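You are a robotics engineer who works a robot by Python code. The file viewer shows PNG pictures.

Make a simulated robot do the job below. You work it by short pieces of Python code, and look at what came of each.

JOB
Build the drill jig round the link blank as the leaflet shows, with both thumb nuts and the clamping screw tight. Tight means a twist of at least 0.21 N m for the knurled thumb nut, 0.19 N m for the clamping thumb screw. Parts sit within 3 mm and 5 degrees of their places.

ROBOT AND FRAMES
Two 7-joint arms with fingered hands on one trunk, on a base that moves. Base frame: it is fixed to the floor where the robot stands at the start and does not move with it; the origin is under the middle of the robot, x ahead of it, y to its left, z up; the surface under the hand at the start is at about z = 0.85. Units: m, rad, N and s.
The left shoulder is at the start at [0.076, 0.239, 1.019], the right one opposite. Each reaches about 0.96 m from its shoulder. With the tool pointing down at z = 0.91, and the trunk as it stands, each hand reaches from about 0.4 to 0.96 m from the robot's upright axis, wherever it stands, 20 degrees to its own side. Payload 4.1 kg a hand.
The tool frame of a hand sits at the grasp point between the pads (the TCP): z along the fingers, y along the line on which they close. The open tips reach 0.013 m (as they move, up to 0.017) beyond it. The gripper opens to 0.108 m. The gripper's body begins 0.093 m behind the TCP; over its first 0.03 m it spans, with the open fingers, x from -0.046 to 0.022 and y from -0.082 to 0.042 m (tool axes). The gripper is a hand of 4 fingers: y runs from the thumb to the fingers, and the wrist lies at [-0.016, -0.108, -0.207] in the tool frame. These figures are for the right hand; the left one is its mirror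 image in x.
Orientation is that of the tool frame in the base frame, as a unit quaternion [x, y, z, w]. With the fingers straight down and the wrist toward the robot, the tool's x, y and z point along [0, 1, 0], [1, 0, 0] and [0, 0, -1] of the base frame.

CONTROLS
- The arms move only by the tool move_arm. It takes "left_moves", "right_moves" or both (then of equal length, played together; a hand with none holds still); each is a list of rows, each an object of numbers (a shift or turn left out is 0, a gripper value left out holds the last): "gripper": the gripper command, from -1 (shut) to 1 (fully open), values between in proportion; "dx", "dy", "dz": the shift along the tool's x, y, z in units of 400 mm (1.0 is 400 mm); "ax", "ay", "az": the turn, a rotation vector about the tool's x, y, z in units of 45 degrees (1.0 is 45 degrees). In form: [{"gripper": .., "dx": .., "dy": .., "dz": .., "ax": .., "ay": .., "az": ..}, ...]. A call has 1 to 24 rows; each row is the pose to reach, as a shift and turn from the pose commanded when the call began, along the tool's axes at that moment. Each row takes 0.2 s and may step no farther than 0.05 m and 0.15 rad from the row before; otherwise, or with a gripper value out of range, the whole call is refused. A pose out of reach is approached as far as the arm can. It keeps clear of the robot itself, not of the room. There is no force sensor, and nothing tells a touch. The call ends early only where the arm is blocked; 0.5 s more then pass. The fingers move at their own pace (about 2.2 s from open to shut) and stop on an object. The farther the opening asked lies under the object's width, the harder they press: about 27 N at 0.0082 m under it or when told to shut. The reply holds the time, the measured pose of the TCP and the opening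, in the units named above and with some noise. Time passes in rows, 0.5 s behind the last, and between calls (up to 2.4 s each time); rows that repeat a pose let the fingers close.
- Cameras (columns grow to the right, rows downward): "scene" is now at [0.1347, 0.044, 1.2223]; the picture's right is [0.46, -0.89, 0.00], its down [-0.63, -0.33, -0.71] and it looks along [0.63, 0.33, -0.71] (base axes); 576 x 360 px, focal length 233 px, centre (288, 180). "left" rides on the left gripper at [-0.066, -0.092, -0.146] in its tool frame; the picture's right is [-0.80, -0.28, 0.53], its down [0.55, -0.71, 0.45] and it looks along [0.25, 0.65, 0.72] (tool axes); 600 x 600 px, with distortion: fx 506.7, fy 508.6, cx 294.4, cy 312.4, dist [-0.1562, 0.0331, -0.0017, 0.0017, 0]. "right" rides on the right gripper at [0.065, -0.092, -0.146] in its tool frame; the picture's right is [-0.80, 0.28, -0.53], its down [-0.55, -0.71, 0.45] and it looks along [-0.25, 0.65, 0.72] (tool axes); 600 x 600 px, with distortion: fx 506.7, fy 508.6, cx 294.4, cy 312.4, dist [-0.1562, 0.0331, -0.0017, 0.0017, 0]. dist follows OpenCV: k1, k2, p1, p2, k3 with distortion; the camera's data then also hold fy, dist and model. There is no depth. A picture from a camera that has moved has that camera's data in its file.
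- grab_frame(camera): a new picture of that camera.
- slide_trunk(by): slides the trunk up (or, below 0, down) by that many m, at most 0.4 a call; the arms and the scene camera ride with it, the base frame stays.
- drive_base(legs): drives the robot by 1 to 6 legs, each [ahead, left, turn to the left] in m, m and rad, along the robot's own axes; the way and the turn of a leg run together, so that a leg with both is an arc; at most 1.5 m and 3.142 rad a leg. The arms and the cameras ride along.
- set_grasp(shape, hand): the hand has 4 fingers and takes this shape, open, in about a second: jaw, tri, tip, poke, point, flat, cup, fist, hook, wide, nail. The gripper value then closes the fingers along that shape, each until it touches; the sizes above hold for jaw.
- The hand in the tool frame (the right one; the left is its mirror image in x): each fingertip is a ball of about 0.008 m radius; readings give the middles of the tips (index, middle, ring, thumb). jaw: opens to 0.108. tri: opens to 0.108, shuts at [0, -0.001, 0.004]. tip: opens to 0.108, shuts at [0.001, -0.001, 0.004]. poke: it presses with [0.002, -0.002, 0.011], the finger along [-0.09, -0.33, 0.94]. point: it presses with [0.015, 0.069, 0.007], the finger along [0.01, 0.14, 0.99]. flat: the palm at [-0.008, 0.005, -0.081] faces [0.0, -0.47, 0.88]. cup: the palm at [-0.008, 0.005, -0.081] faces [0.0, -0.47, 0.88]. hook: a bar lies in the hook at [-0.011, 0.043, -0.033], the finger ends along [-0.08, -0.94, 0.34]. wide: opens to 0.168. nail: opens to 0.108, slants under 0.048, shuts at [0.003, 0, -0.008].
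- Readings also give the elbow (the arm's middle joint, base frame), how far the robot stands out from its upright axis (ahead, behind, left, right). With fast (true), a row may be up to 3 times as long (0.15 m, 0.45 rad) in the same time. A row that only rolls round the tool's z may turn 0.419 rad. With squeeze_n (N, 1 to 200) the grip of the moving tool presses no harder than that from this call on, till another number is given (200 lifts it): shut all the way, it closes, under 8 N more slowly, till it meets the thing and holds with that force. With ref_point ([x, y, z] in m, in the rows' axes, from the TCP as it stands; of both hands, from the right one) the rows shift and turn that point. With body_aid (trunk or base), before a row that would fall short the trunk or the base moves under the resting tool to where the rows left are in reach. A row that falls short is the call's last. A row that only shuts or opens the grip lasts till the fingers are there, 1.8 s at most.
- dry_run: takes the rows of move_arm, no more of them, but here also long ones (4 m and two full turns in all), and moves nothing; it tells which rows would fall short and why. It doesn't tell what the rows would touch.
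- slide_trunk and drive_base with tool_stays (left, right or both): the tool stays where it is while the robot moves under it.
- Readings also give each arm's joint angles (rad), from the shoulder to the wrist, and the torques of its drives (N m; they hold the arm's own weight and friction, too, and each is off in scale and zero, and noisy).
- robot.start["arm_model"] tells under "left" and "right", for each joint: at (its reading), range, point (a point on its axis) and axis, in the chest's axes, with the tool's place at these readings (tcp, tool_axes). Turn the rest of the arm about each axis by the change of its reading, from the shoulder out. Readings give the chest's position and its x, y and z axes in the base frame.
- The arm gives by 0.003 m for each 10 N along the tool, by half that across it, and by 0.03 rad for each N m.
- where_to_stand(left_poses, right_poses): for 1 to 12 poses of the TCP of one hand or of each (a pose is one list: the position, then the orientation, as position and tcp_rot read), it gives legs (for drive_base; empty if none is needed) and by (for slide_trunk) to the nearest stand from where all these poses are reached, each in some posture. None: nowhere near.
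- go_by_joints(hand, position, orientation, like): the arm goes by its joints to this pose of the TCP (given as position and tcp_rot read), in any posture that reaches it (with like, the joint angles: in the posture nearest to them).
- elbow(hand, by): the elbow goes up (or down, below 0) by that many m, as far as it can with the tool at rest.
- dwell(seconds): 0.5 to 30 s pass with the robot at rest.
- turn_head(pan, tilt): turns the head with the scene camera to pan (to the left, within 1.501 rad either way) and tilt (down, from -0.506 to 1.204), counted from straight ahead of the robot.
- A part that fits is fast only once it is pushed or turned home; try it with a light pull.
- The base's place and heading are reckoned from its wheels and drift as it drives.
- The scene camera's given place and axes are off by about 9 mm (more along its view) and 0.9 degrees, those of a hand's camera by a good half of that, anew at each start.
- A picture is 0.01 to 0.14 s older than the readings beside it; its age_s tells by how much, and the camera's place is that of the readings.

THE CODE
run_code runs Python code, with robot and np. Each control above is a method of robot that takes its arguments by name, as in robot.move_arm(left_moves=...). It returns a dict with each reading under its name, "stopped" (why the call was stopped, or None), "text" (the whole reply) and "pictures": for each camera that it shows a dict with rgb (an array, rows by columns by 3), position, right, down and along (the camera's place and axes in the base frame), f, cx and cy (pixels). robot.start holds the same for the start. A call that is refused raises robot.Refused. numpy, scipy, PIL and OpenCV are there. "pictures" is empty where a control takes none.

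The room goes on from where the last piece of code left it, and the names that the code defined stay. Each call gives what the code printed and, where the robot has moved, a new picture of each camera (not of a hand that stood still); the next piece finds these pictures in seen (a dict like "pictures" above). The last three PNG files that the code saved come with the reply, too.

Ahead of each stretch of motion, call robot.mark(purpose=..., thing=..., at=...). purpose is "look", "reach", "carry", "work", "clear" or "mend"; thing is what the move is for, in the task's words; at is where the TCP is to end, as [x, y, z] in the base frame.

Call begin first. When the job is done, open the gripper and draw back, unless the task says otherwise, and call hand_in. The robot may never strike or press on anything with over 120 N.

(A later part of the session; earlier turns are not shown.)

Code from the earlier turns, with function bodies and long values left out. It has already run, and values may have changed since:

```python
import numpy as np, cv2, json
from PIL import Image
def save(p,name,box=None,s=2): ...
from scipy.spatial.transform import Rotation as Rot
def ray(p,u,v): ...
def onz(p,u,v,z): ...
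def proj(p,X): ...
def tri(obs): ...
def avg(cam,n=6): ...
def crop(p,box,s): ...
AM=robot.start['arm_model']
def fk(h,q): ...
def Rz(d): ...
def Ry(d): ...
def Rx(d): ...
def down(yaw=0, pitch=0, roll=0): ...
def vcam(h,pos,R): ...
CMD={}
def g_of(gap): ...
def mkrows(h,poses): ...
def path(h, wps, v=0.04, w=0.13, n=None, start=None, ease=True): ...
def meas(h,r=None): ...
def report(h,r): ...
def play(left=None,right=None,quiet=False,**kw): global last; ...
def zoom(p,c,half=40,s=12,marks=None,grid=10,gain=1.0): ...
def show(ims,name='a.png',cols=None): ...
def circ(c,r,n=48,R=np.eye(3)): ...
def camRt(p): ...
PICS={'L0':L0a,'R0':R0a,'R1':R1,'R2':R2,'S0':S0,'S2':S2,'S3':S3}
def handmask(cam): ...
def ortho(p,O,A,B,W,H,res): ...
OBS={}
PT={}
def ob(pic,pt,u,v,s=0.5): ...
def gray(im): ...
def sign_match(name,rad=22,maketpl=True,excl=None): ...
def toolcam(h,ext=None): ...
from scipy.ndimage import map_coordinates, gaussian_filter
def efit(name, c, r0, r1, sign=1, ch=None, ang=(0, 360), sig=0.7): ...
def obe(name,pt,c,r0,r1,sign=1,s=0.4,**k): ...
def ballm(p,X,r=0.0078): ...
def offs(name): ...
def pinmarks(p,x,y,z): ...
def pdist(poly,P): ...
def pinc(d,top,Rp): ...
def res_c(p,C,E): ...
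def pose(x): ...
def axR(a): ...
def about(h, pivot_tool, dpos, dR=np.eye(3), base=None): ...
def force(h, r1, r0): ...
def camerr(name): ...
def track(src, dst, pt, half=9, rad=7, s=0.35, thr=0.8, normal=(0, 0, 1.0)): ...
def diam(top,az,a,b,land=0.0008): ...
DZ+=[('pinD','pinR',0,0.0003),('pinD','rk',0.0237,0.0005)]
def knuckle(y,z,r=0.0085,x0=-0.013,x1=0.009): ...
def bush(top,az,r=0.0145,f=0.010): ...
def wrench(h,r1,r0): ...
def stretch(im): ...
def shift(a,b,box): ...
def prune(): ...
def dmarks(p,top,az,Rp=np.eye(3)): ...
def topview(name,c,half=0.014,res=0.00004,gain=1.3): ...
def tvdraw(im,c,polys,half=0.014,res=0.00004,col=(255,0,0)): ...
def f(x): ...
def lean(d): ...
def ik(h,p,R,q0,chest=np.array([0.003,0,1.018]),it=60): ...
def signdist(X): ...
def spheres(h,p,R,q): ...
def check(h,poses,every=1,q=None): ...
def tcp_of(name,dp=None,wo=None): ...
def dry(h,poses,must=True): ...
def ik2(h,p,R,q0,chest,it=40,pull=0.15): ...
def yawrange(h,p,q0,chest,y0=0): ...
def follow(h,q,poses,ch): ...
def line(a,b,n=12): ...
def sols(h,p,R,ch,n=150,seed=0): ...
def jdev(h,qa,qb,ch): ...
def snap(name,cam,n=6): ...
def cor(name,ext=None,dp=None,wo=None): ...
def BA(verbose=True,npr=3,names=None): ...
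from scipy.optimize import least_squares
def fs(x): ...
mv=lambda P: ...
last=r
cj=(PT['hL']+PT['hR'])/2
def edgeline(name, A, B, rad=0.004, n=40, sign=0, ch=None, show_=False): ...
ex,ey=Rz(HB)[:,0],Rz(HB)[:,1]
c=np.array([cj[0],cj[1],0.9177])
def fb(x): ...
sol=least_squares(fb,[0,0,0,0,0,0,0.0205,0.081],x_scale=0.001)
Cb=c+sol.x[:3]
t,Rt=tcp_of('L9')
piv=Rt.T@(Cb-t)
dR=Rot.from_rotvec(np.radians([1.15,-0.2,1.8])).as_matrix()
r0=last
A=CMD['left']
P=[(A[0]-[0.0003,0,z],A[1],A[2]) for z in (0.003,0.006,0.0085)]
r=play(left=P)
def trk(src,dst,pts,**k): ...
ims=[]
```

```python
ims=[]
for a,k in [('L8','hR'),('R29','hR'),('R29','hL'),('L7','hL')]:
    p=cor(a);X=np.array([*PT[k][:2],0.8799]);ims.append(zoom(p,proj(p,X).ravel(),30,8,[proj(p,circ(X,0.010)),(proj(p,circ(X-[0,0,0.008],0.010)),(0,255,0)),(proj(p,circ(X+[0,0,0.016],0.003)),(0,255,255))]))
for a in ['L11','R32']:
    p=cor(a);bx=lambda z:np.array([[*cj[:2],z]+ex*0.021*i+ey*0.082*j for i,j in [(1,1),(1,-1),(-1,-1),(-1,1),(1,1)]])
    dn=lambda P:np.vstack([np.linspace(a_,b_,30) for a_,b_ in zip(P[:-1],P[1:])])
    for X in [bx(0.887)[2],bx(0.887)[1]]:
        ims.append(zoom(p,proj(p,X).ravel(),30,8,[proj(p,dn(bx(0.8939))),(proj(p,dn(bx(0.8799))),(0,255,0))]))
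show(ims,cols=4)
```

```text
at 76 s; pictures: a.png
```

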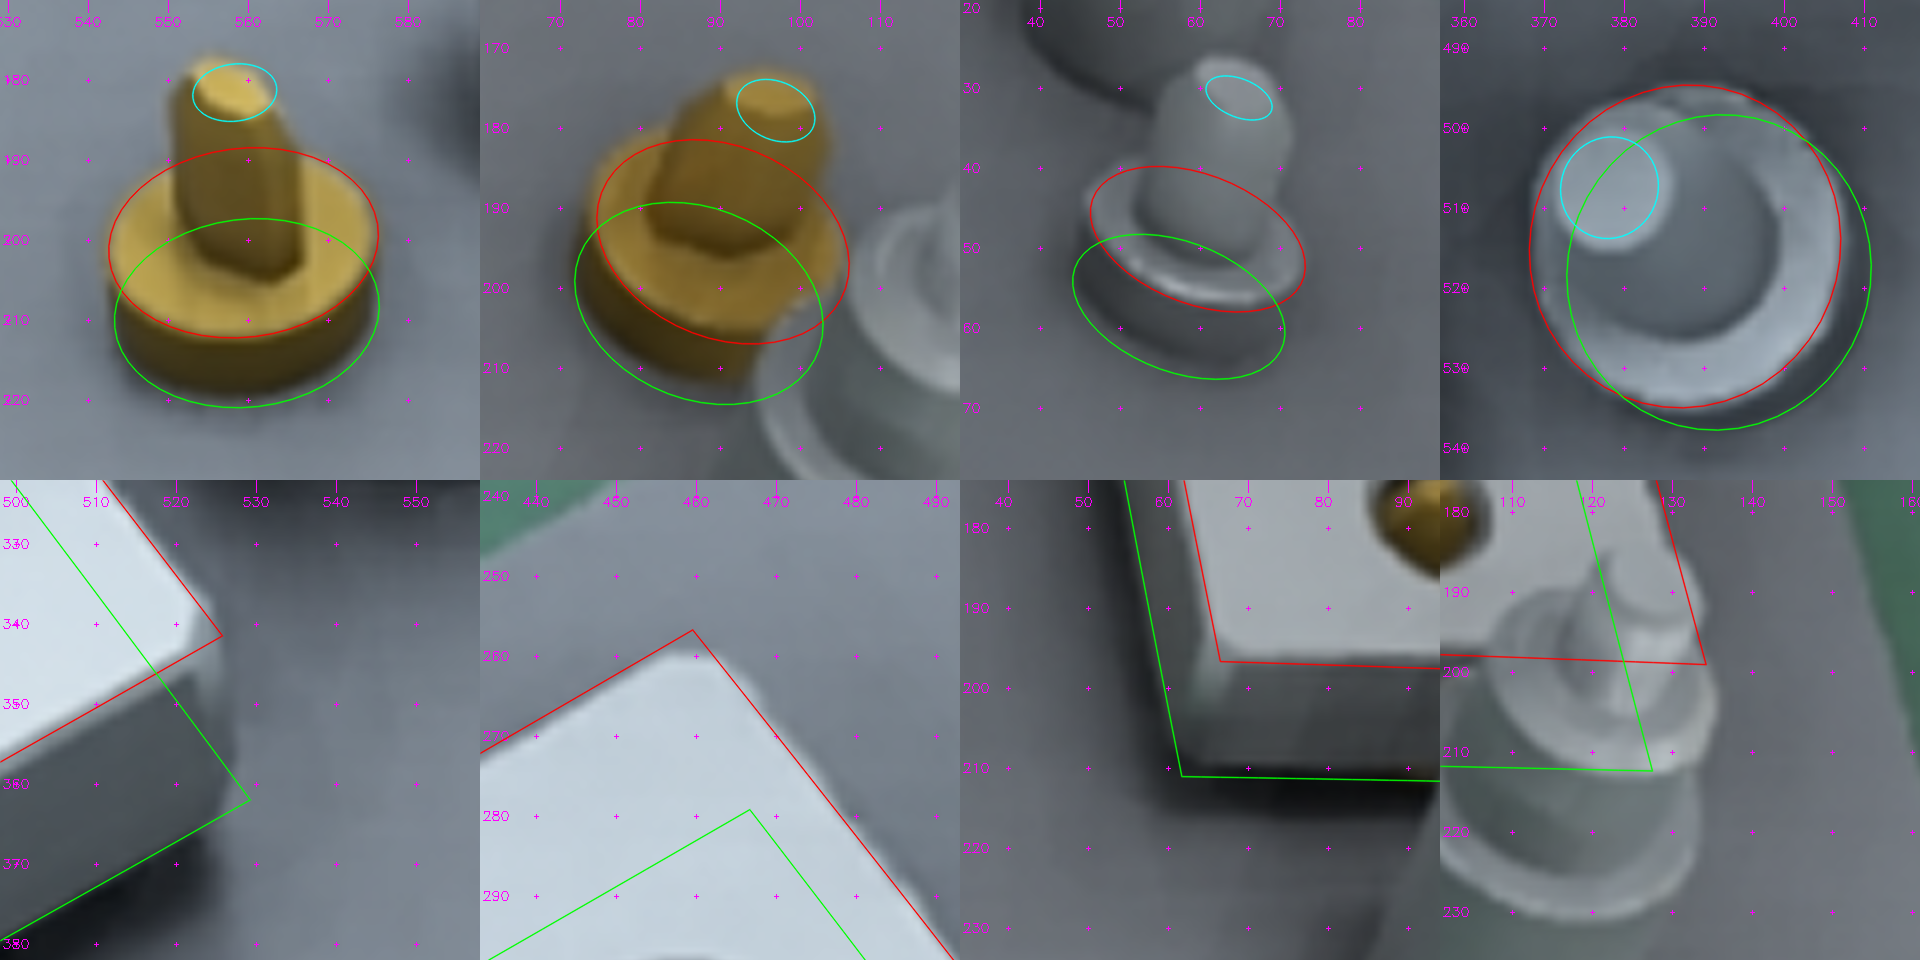

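```python
vis=[]
for a in PICS:
    p=cor(a);X=np.array([[0.38,0.53,0.86],[0.49,0.53,0.86],[0.6,0.54,0.86]])
    d=(X-p['position'])@p['along'];u=proj(p,X);H,W=p['rgb'].shape[:2]
    ang=d/np.linalg.norm(X-p['position'],axis=1)
    ok=(ang>0.6)&(u[:,0]>0)&(u[:,0]<W)&(u[:,1]>0)&(u[:,1]<H)
    if ok.any(): vis.append((a,ok.astype(int).tolist()))
print(vis)
def topv(name,c,hx,hy,res,gain=1.2):
    im,m,_=ortho(cor(name),np.array(c)+[hx,hy,0],np.array([0,-1.,0]),np.array([-1.,0,0]),int(2*hy/res),int(2*hx/res),res)
    return (255*(im/255.)**(1/gain)).astype(np.uint8)
show([topv(a,(0.49,0.53,0.861),0.15,0.05,0.0003) for a in ['L0','L1','L7','L8','S3','S18']])
```

```text
[('L0', [0, 1, 1]), ('S0', [1, 1, 1]), ('S3', [1, 1, 1]), ('S4', [1, 1, 1]), ('S5', [1, 1, 1]), ('R7', [0, 0, 1]), ('S6', [1, 1, 1]), ('R8', [0, 0, 1]), ('S7', [1, 1, 1]), ('R9', [0, 0, 1]), ('S8', [1, 1, 1]), ('R10', [0, 0, 1]), ('R11', [0, 0, 1]), ('R12', [0, 0, 1]), ('S9', [1, 1, 1]), ('S10', [1, 1, 1]), ('S11', [1, 1, 1]), ('S12', [1, 1, 1]), ('S13', [1, 1, 1]), ('S14', [1, 1, 1]), ('S15', [1, 1, 1]), ('L1', [0, 0, 1]), ('S16', [1, 1, 1]), ('S17', [1, 1, 1]), ('L7', [0, 1, 1]), ('S18', [1, 1, 1]), ('L8', [1, 1, 1]), ('S19', [1, 1, 1]), ('S20', [1, 1, 1])]
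at 76 s; pictures: a.png
```

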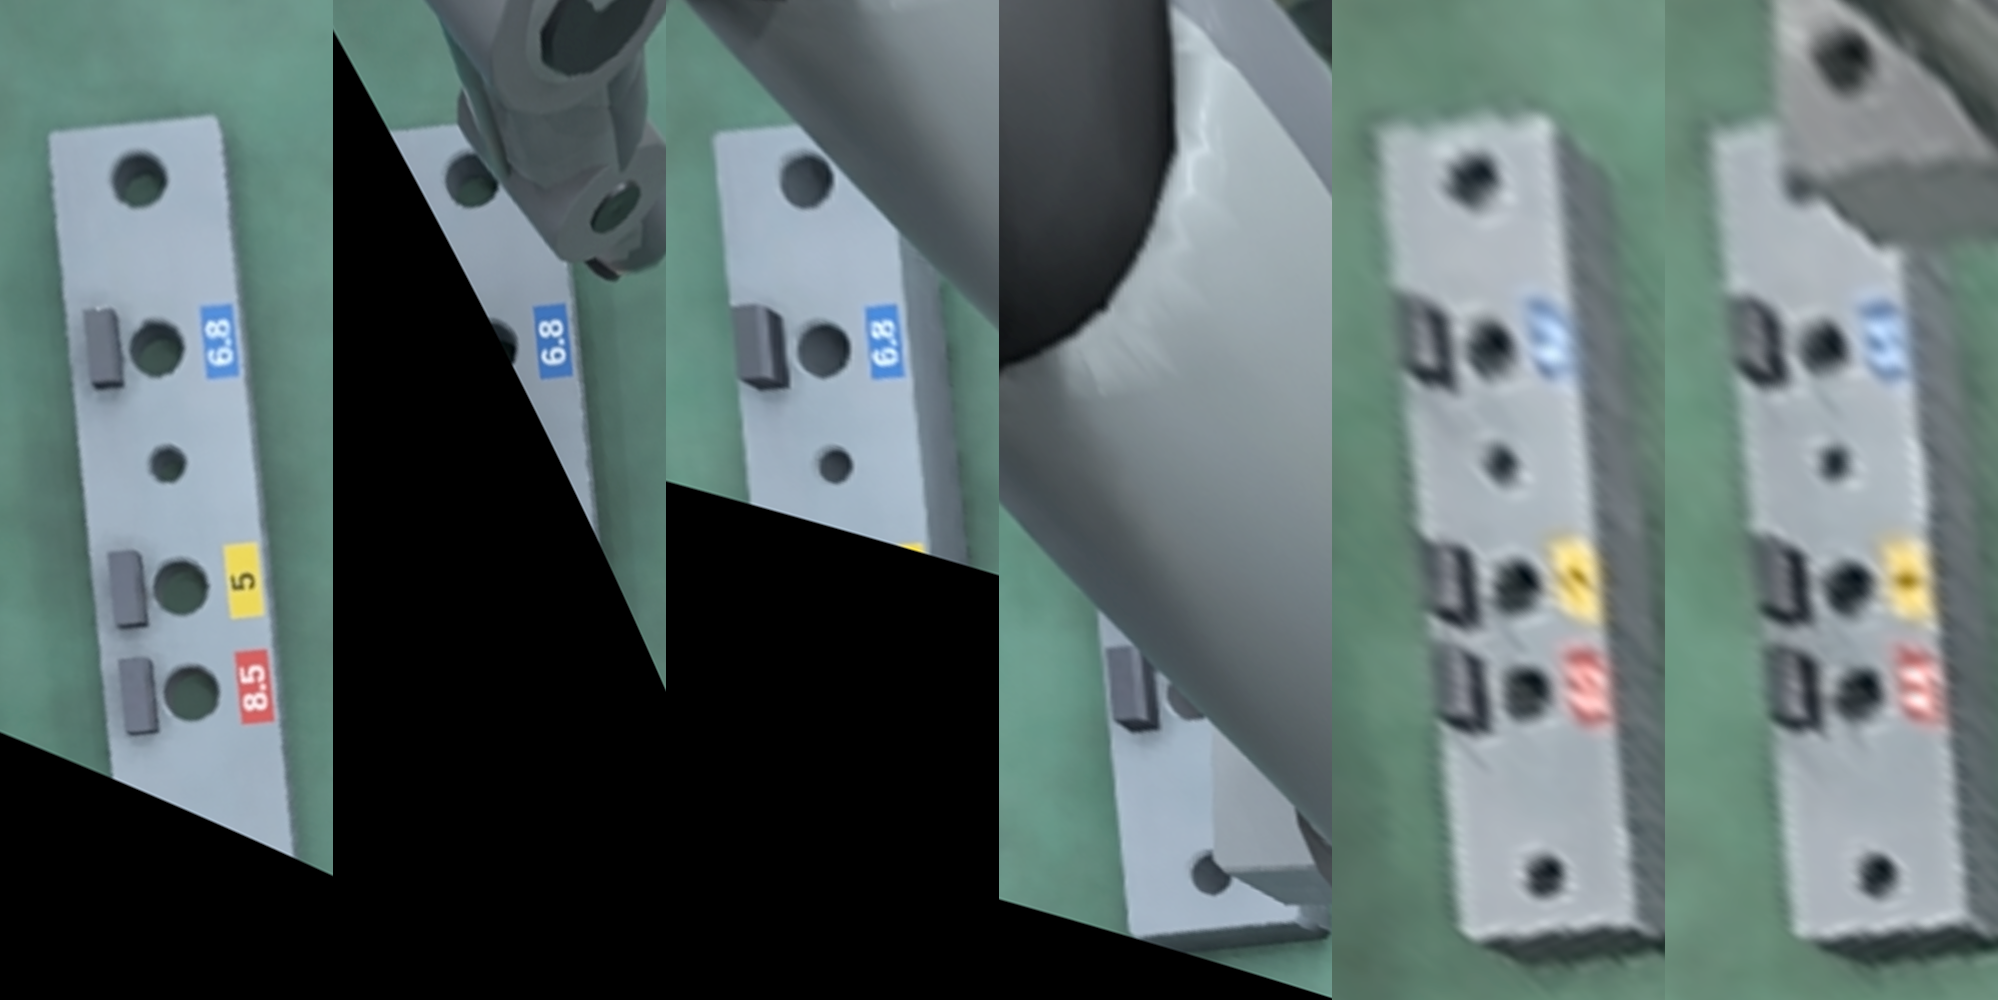

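```python
PLH={'pR':((0.586,0.5383),0.008),'pB':((0.5353,0.5329),0.008),'pS':((0.5008,0.5296),0.005),'pY':((0.4639,0.5257),0.008),'pD':((0.4324,0.5227),0.008),'pL':((0.3781,0.5164),0.006)}
def holefit(name,X,r,sign=1,ang=(0,360),rad=0.3,ch=None,sig=0.7):
    # circle on the level plane through X, from edge points; returns centre, radius, rms, pixel
    p=cor(name);im=p['rgb'].astype(float);g=gaussian_filter(im.mean(2) if ch is None else im@np.array(ch,float),sig);X=np.array(X,float)
    for it in range(3):
        rr=np.linspace(r*(1-rad),r*(1+rad),60);P=[]
        for t in np.radians(np.arange(ang[0],ang[1],6)):
            Q=X+rr[:,None]*[np.cos(t),np.sin(t),0];uv=proj(p,Q);pr=sign*np.gradient(map_coordinates(g,[uv[:,1],uv[:,0]],order=3,mode='nearest',prefilter=False));P.append(Q[pr.argmax()])
        P=np.array(P);s_=least_squares(lambda x:(np.hypot(P[:,0]-x[0],P[:,1]-x[1])-x[2])*1e3,[X[0],X[1],r],loss='cauchy',f_scale=0.15,x_scale=0.001);X[:2]=s_.x[:2]
    return X,s_.x[2],float(np.median(np.abs(s_.fun))),proj(p,X).ravel()
for a,ks,s_ in [('L0',['pR','pB','pS','pY','pD'],0.4),('L7',['pR','pB','pS'],0.4),('L8',['pL'],0.5),('S3',list(PLH),0.4),('S18',['pB','pS','pY','pD','pL'],0.4)]:
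    for k in ks:
        X,r_,e,uv=holefit(a,[*PLH[k][0],0.861],PLH[k][1],ang=(-30,200) if a=='L8' else (0,360));print(a,k,X[:2],round(r_*1e3,2),round(e,2));ob(a,k,*uv,s_)
for k in list(PLH)[1:]: DZ.append(('pR',k,0,0.0002))
BA(npr=0,names=list(PLH))
print(last['left_fingertips'],AM['left']['range'])
```

```text
L0 pR [0.5861 0.5384] 8.27 0.08
L0 pB [0.5354 0.533 ] 8.2 0.13
L0 pS [0.5009 0.5298] 5.46 0.08
L0 pY [0.4638 0.5258] 8.26 0.06
L0 pD [0.4321 0.5226] 8.34 0.08
L7 pR [0.5858 0.538 ] 8.04 0.16
L7 pB [0.5351 0.5327] 8.03 0.07
L7 pS [0.5003 0.5292] 5.06 0.04
L8 pL [0.3778 0.5162] 6.09 0.06
S3 pR [0.5858 0.5376] 7.21 0.16
S3 pB [0.5348 0.5323] 7.01 0.33
S3 pS [0.5004 0.5292] 4.81 0.29
S3 pY [0.4634 0.5245] 7.24 0.45
S3 pD [0.4318 0.5218] 7.48 0.26
S3 pL [0.3769 0.5161] 5.67 0.12
S18 pB [0.5353 0.5319] 6.51 0.35
S18 pS [0.5009 0.5288] 4.33 0.25
S18 pY [0.4641 0.5247] 6.79 0.28
S18 pD [0.4316 0.5223] 7.48 0.22
S18 pL [0.3774 0.5165] 5.77 0.21
epoch 1 [ 0.7 -0.7 -1.3  0.3  0.3 -0.2] sd [0.8 0.9 1.  0.3 0.3 0.3]
pR [0.5865 0.5385 0.8604] [0.9 0.7 1. ]
pB [0.5356 0.5331 0.8604] [0.8 0.7 1. ]
pS [0.5009 0.5298 0.8604] [0.7 0.7 1. ]
pY [0.464  0.5258 0.8604] [0.7 0.7 1. ]
pD [0.4322 0.5228 0.8604] [0.7 0.8 1. ]
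pL [0.3777 0.5169 0.8604] [0.9 1.  1. ]
[[-0.0085, 0.0261, 0.0035], [0.0088, 0.0259, 0.004], [0.0265, -0.0039, -0.0714], [0.0018, -0.0258, 0.0019]] [[-1.15192, 2.96706], [-0.40143, 2.56563], [-2.56563, 2.56563], [0.03491, 2.51327], [-2.86234, 2.86234], [-2.00713, 2.00713], [-3.00197, 3.00197]]
at 76 s; pictures: none, as the robot has not moved
```

```python
pc=(PT['pL']+PT['pR'])/2;d=PT['pR']-PT['pL'];azp=np.degrees(np.arctan2(d[1],d[0]));print(pc,azp,np.linalg.norm(d))
oL=np.array([0.0008,0.0015,0.0045])
Rp=down(azp+90-0.5);gp=pc-Rp@np.array([0,0,-0.002])+oL;print(gp)
A=CMD['left'];g1=g_of(0.072)
rel=[(A[0]+[0,0,0.004],A[1],g_of(0.045)),(A[0]+[0,0,0.007],A[1],g_of(0.056))]
P=path('left',[(A[0]+[0,0,0.045],A[1],g_of(0.06)),(A[0]+[0.005,0.05,0.09],down(20),g1),(gp+[-0.005,-0.06,0.10],down(80),g1),(gp+[0,0,0.03],Rp,g1)],start=list(rel[-1]),v=0.042,w=0.135)
print(len(P));dry('left',rel+P,must=False)
P2=P+path('left',[(gp,),(gp+[0,0,0.06],),(gp+[-0.02,-0.1,0.12],down(60)),((0.448,0.225,0.975),down(2.2)),((0.448,0.225,0.92),)],start=list(P[-1]))
t=robot.dry_run(left_moves=mkrows('left',[P2[i] for i in np.unique(np.linspace(0,len(P2)-1,24).round().astype(int))]));print(t['text'])
ch=np.array(last['chest position']);q=np.array(last['left_joint angles'])
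for p_,R_,g_ in P2[::2]:
    q,e=ik2('left',p_,R_,q,ch);print(np.round(p_,3),np.round(q,2),round(e*1e3,1),np.round(fk('left',q)[2][3]+ch,2))
```

```text
[0.4821 0.5277 0.8604] 5.888440008253466 0.2098402082607177
[0.4829 0.5292 0.8629]
16
every row is in reach
every row is in reach
left fingertips at the last pose, as now bent (base frame): [[0.474, 0.216, 0.915], [0.473, 0.234, 0.915], [0.443, 0.251, 0.99], [0.422, 0.225, 0.918]]
[0.449 0.223 0.916] [-0.9   2.5   0.94  2.3   1.11 -0.81  1.77] 0.1 [0.14 0.51 1.25]
[0.451 0.241 0.965] [-0.74  2.53  0.94  2.26  1.36 -0.95  1.72] 0.0 [0.12 0.5  1.28]
[0.455 0.285 0.979] [-0.7   2.54  0.91  2.21  1.47 -1.12  1.78] 0.1 [0.12 0.49 1.28]
[0.461 0.329 0.978] [-0.7   2.53  0.88  2.16  1.5  -1.23  1.91] 0.1 [0.12 0.49 1.28]
[0.467 0.375 0.975] [-0.72  2.53  0.84  2.09  1.55 -1.33  2.02] 0.1 [0.12 0.5  1.28]
[0.473 0.423 0.97 ] [-0.75  2.54  0.8   1.99  1.6  -1.4   2.12] 0.1 [0.13 0.5  1.27]
[0.478 0.471 0.963] [-0.8   2.56  0.77  1.86  1.66 -1.47  2.21] 0.1 [0.14 0.49 1.27]
[0.482 0.518 0.91 ] [-0.95  2.57  0.76  1.76  1.66 -1.46  2.33] 0.8 [0.16 0.5  1.24]
[0.483 0.529 0.87 ] [-1.06  2.57  0.79  1.74  1.62 -1.43  2.4 ] 2.2 [0.17 0.51 1.22]
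[0.483 0.529 0.92 ] [-0.95  2.56  0.77  1.71  1.68 -1.49  2.32] 0.1 [0.16 0.5  1.24]
[0.478 0.509 0.956] [-0.84  2.51  0.76  1.82  1.62 -1.47  2.18] 0.1 [0.13 0.51 1.25]
[0.468 0.461 0.978] [-0.74  2.48  0.79  1.96  1.58 -1.43  2.08] 0.1 [0.11 0.52 1.26]
[0.461 0.414 0.983] [-0.7   2.46  0.82  2.07  1.54 -1.36  1.98] 0.0 [0.11 0.52 1.27]
[0.456 0.355 0.982] [-0.69  2.49  0.87  2.16  1.51 -1.27  1.91] 0.0 [0.11 0.51 1.28]
[0.452 0.292 0.981] [-0.7   2.53  0.93  2.21  1.48 -1.18  1.83] 0.1 [0.12 0.49 1.28]
[0.449 0.243 0.979] [-0.73  2.56  0.99  2.23  1.45 -1.07  1.72] 0.1 [0.13 0.48 1.28]
[0.448 0.225 0.974] [-0.76  2.54  1.    2.24  1.41 -0.95  1.55] 0.0 [0.13 0.49 1.28]
[0.448 0.225 0.92 ] [-0.85  2.57  0.94  2.28  1.21 -0.9   1.69] 1.4 [0.15 0.49 1.26]
at 76 s; pictures: scene
```

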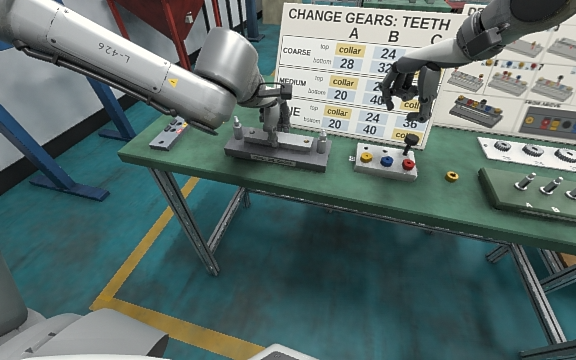

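```python
robot.mark(purpose='clear',thing='link blank',at=(A[0]+[0,0,0.045]).tolist())
r=play(left=rel+P[:2],quiet=True)
robot.mark(purpose='reach',thing='bushing plate',at=gp.tolist())
r=play(left=P[2:])
for a,c_ in [('L12','left'),('R33','right'),('S21','scene')]: snap(a,c_);print(a,sign_match(a))
trk('R30','R33',['bY','bB','bR','baseBR'],half=7,rad=5)
p=cor('L12');im=cv2.resize(p['rgb'],None,fx=2,fy=2,interpolation=cv2.INTER_CUBIC)
for k in PLH:
    u=proj(p,circ(PT[k],PLH[k][1]));cv2.polylines(im,[(u*2+0.5).round().astype(np.int32)],False,(255,0,0),1)
Image.fromarray(im).save('a.png');save(PICS['R33'],'b.png',(0,0,300,320),3);print(r['left_fingertips'])
```

```text
left t 81.1 pos [0.4816 0.527  0.8931] err mm [-1.3 -2.2  0.2] rot err deg [-0.2  0.1  0.1] gap 0.0691 
   q [-0.979, 2.555, 0.773, 1.758, 1.656, -1.471, 2.377] tau [21.98, 0.48, 6.3, -4.7, -1.12, -0.32, -0.01] stopped None
L12 0
R33 8
S21 15
[[-0.0104, 0.0431, 0.0039], [0.0101, 0.042, 0.0043], [0.0271, -0.0081, -0.0595], [0.0053, -0.0445, 0.0016]]
at 81 s; pictures: scene, left, a.png, b.png
```

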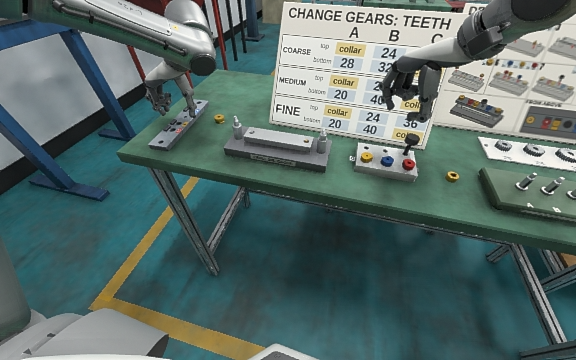

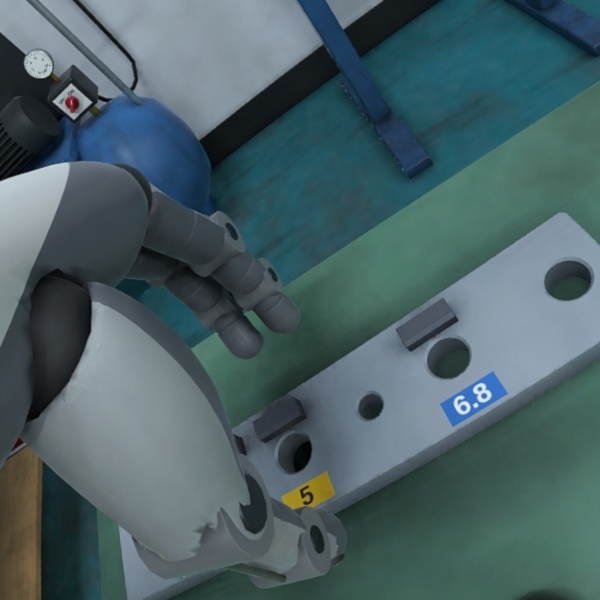

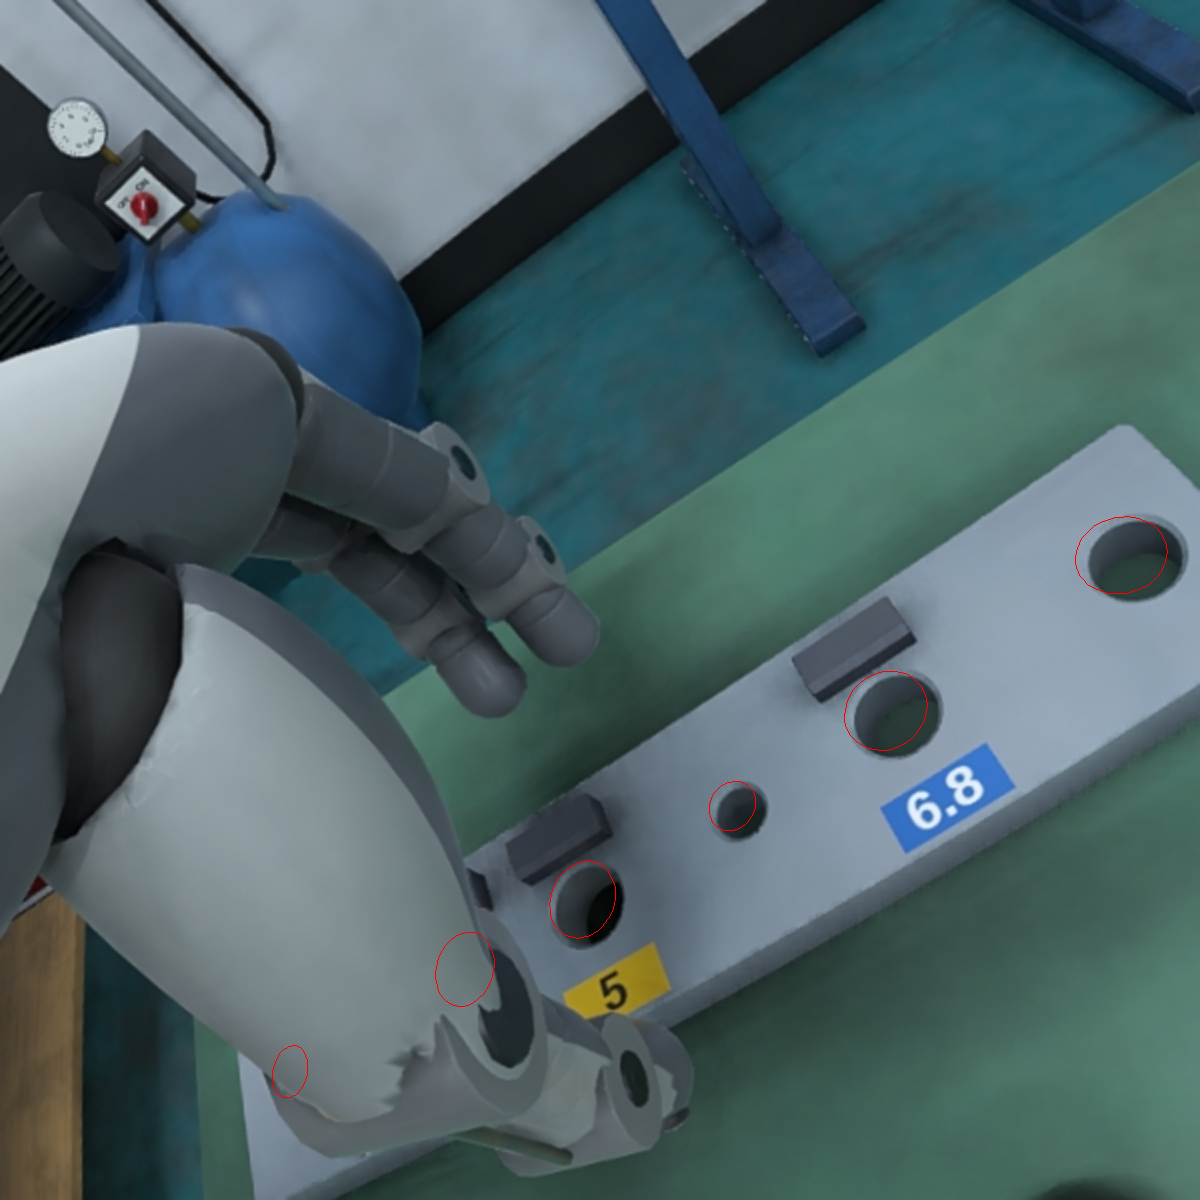

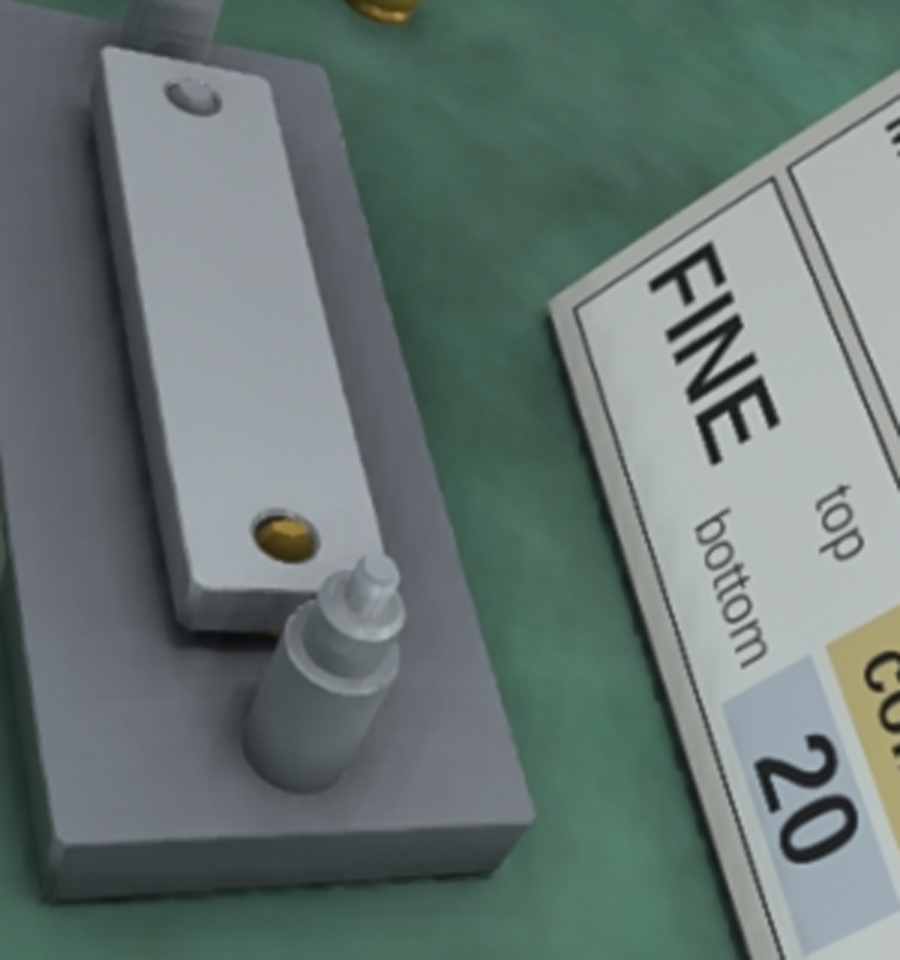

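```python
for k in ['pR','pB','pS','pY']:
    X,r_,e,uv=holefit('L12',PT[k]+[0.0012,-0.0015,0],PLH[k][1]+0.0006,rad=0.12);print(k,X[:2]-PT[k][:2],round(r_*1e3,2),round(e,2),uv);ob('L12',k,*uv,0.6)
BA(npr=3,names=list(PLH));print(offs('L12'))
p=cor('L12');show([zoom(p,proj(p,PT[k]).ravel(),32,8,[proj(p,circ(PT[k],PLH[k][1]+0.0006))]) for k in ['pR','pB','pS','pY']])
t,Rt=tcp_of('L12');print(t,np.degrees(Rot.from_matrix(Rt@CMD['left'][1].T).as_rotvec()),(PT['pL']+PT['pR'])/2)
```

```text
pR [ 0.0014 -0.0025] 8.21 0.04 [567.0654 279.9265]
pB [ 0.0015 -0.0023] 8.25 0.08 [447.9002 357.6141]
pS [ 0.0013 -0.0023] 5.25 0.05 [370.2065 406.1608]
pY [ 0.0012 -0.002 ] 8.19 0.07 [294.0322 452.3639]
epoch 1 [ 0.9 -0.6 -1.1  0.1  0.2 -0.1] sd [0.7 0.8 0.9 0.3 0.3 0.3]
L12 4 rms 0.16 dp [ 0.5 -0.7 -0.5 -0.4 -0.5  0.5] []
R33 12 rms 0.07 dp [-1.2 -0.6  0.7 -0.2  0.8 -0.8] []
S21 15 rms 0.04 dp [-0.2 -0.  -0.2 -0.   0.   0. ] []
pR [0.5863 0.5381 0.8605] [0.8 0.6 0.9]
pB [0.5355 0.5329 0.8605] [0.7 0.6 0.9]
pS [0.5008 0.5295 0.8605] [0.7 0.6 0.9]
pY [0.4638 0.5257 0.8606] [0.6 0.6 0.9]
pD [0.4321 0.5225 0.8605] [0.7 0.7 0.9]
pL [0.3775 0.5168 0.8605] [0.8 0.9 0.9]
[0.0028 0.0027 0.0026]
[0.4801 0.5265 0.8903] [-0.1273 -0.0087  0.0271] [0.4819 0.5275 0.8605]
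at 81 s; pictures: none, as the robot has not moved
```

```python
pc=(PT['pL']+PT['pR'])/2
gp=np.array([pc[0],pc[1],0.8592])+offs('L12')+[0,0,0.0003]
P=[(gp+[0,0,z],Rp,g_of(g_)) for z,g_ in ((0.022,0.07),(0.011,0.066),(0.003,0.062),(0,0.06))]
dry('left',P)
robot.mark(purpose='reach',thing='bushing plate',at=gp.tolist())
r0=last
r=play(left=P+[(gp,Rp,-1)]*2,squeeze_n=30);print(wrench('left',r,r0),r['left_fingertips'])
snap('L13','left')
```

```text
every row is in reach
left t 83.4 pos [0.4847 0.53   0.8625] err mm [-0.  -0.2  0.4] rot err deg [-0.   0.1  0.1] gap 0.0397 
   q [-1.07, 2.553, 0.815, 1.756, 1.606, -1.449, 2.416] tau [21.61, 0.48, 6.36, -3.52, -0.77, -0.15, -0.17] stopped None
(array([2.3509, 1.3335, 0.952 ]), array([0.0103, 0.3002, 0.2757])) [[-0.009, 0.027, 0.0037], [0.0096, 0.0279, 0.0035], [0.0266, -0.0064, -0.0647], [0.0022, -0.0277, 0.0027]]
at 83 s; pictures: scene, left
```

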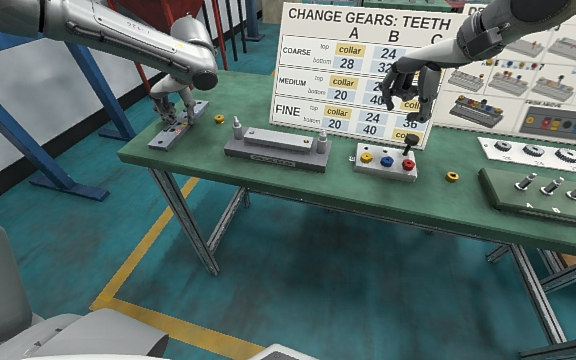

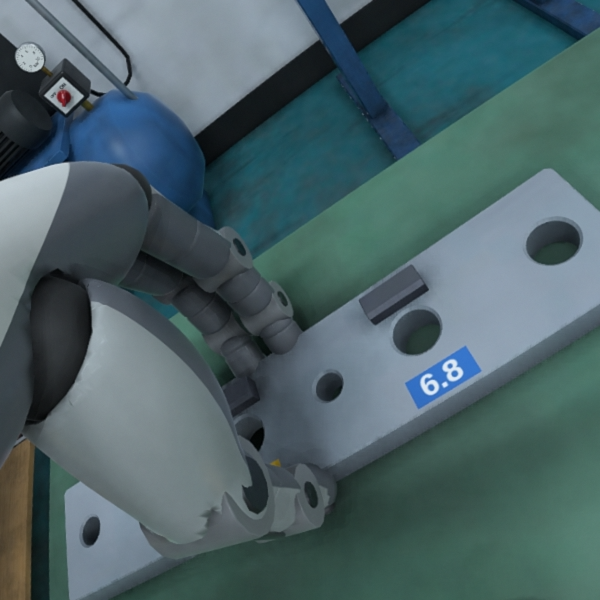

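```python
for k in ['pR','pB','pS','pL']:
    X,r_,e,uv=holefit('L13',PT[k],PLH[k][1]+0.0003,rad=0.25);print(k,X[:2]-PT[k][:2],round(r_*1e3,2),round(e,2),uv)
p=cor('L13');t,Rt=tcp_of('L13');print(t)
tips=np.array(last['left_fingertips']);M=[ballm(p,t+Rt@x) for x in tips[[0,1,3]]]
show([zoom(p,(265,350),60,7,M,gain=1.5),zoom(p,(305,490),60,7,M,gain=1.5)])
show([zoom(PICS['L11'],(265,350),60,7,gain=1.5),zoom(PICS['L11'],(305,490),60,7,gain=1.5)],'b.png')
```

```text
pR [ 0.     -0.0011] 8.13 0.02 [552.1544 242.1347]
pB [ 0.0003 -0.0006] 8.17 0.04 [415.8637 331.3647]
pS [ 0.0005 -0.0003] 5.2 0.06 [328.8161 386.4596]
pL [0.0011 0.0013] 5.97 0.07 [ 90.8909 530.4363]
[0.4828 0.5282 0.8594]
at 83 s; pictures: a.png, b.png
```

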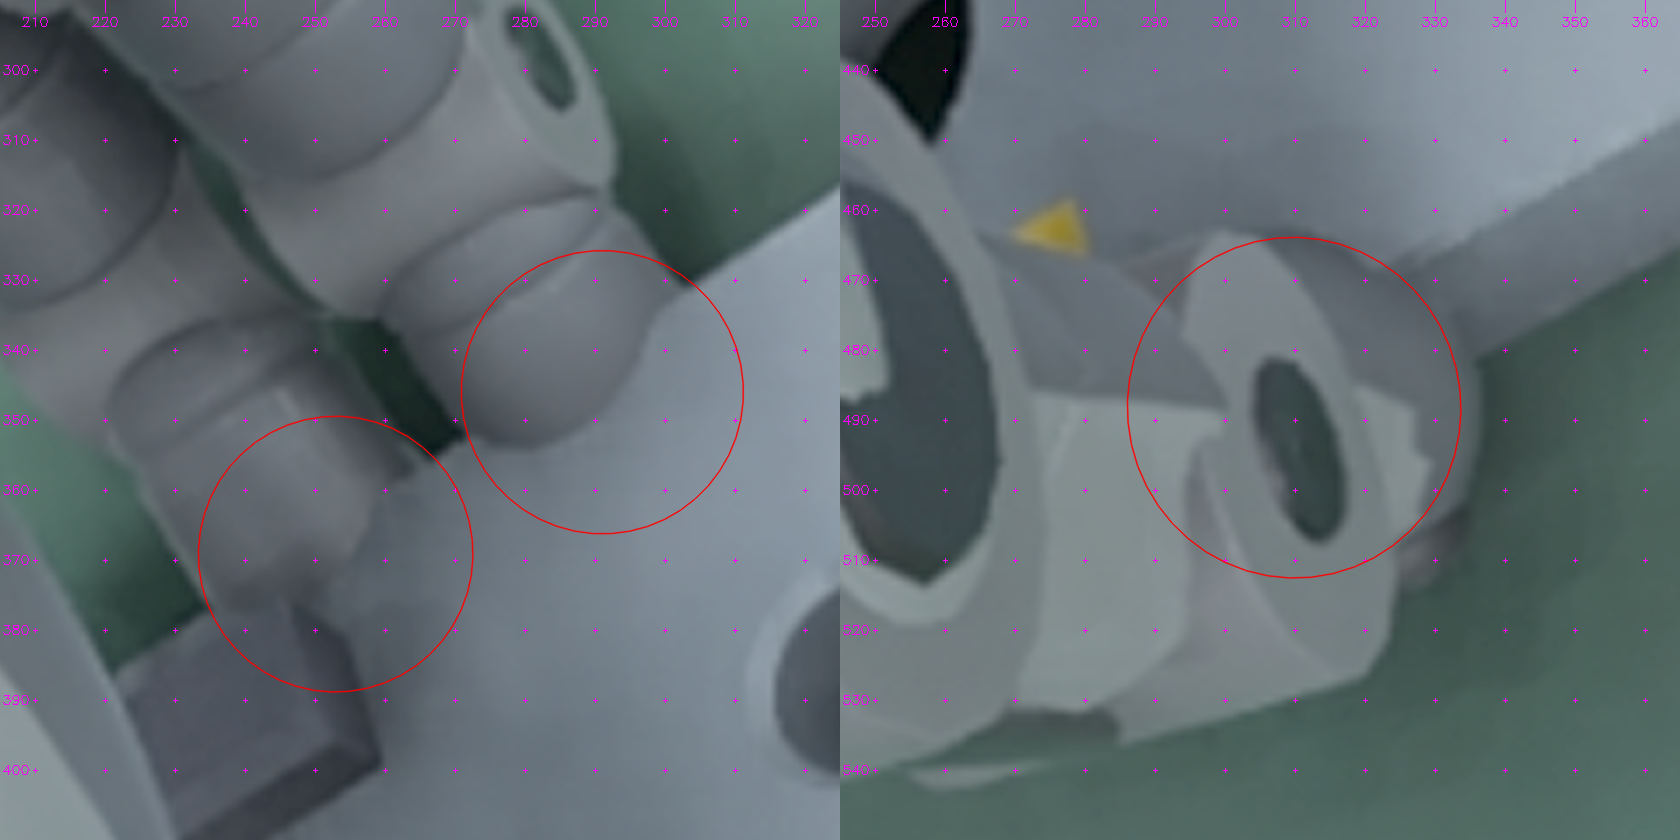

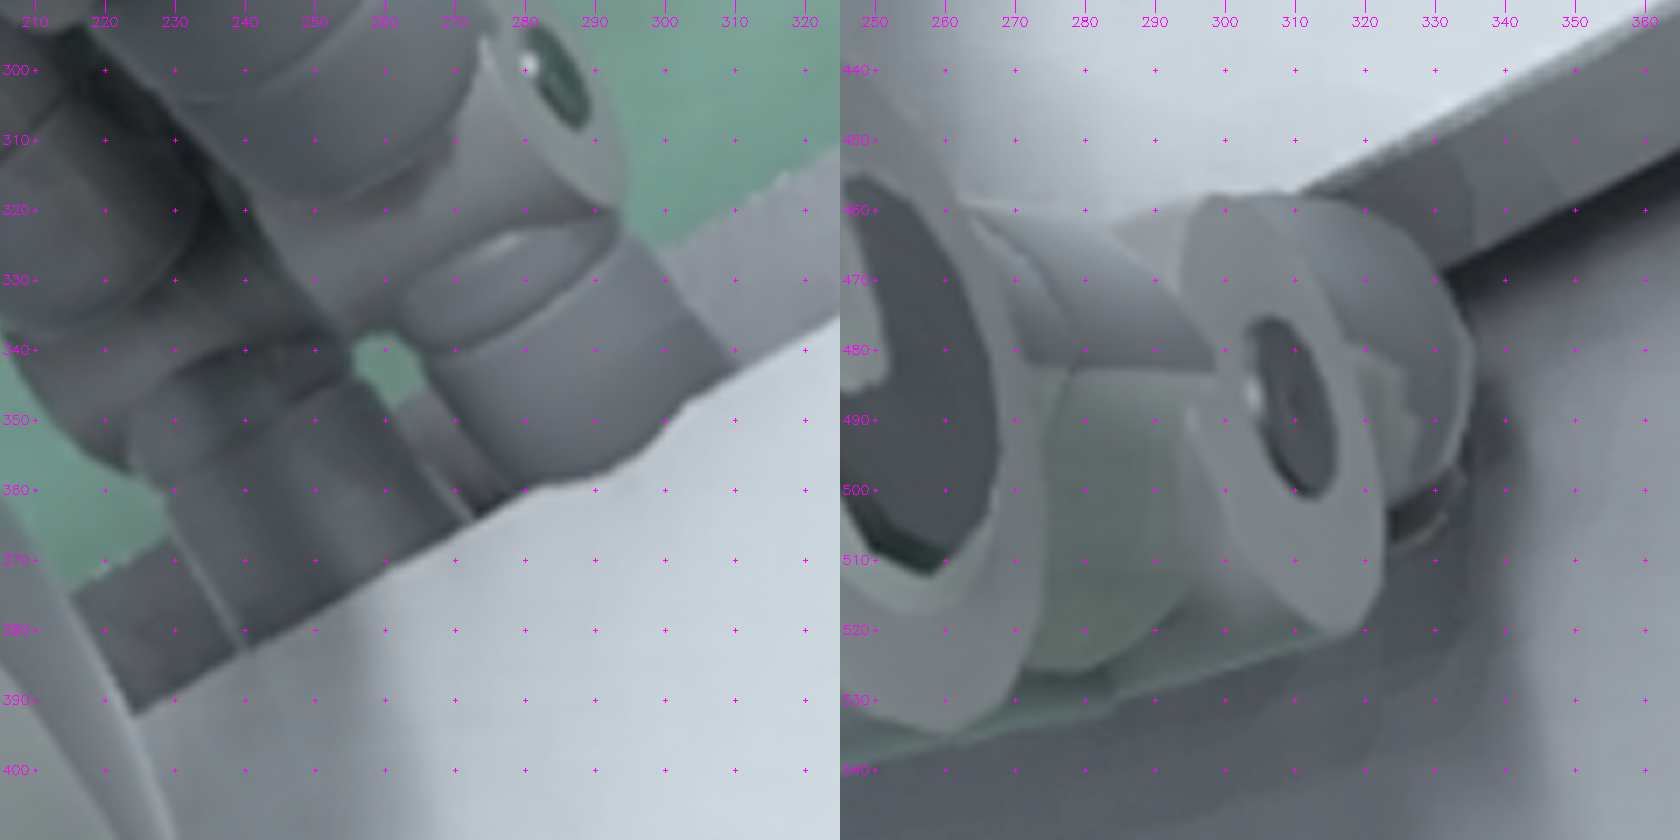

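```python
robot.mark(purpose='carry',thing='bushing plate',at=[0.448,0.225,0.925])
r1=last
P=[(gp+[0,0,z],Rp,-1) for z in (0.006,0.016,0.03,0.045)]
r=play(left=P);print(wrench('left',r,r1),r['left_fingertips'])
snap('L14','left');snap('S22','scene');sign_match('S22')
show([PICS['L13']['rgb'],PICS['L14']['rgb'],np.abs(PICS['L13']['rgb'].astype(int)-PICS['L14']['rgb']).clip(0,80).astype(np.uint8)*3])
```

```text
left t 84.7 pos [0.4835 0.5297 0.9071] err mm [-1.2 -0.5  0. ] rot err deg [-0.2  0.2  0.1] gap 0.037 
   q [-0.991, 2.538, 0.82, 1.737, 1.649, -1.513, 2.351] tau [25.35, 1.39, 7.83, -6.38, -1.84, -0.58, 0.08] stopped None
(array([-4.4711, -0.7018, -7.6373]), array([ 0.1376, -0.737 , -0.5575])) [[-0.009, 0.027, 0.0037], [0.0096, 0.0279, 0.0035], [0.0278, -0.0052, -0.0713], [0.0022, -0.0277, 0.0027]]
at 85 s; pictures: scene, left, a.png
```

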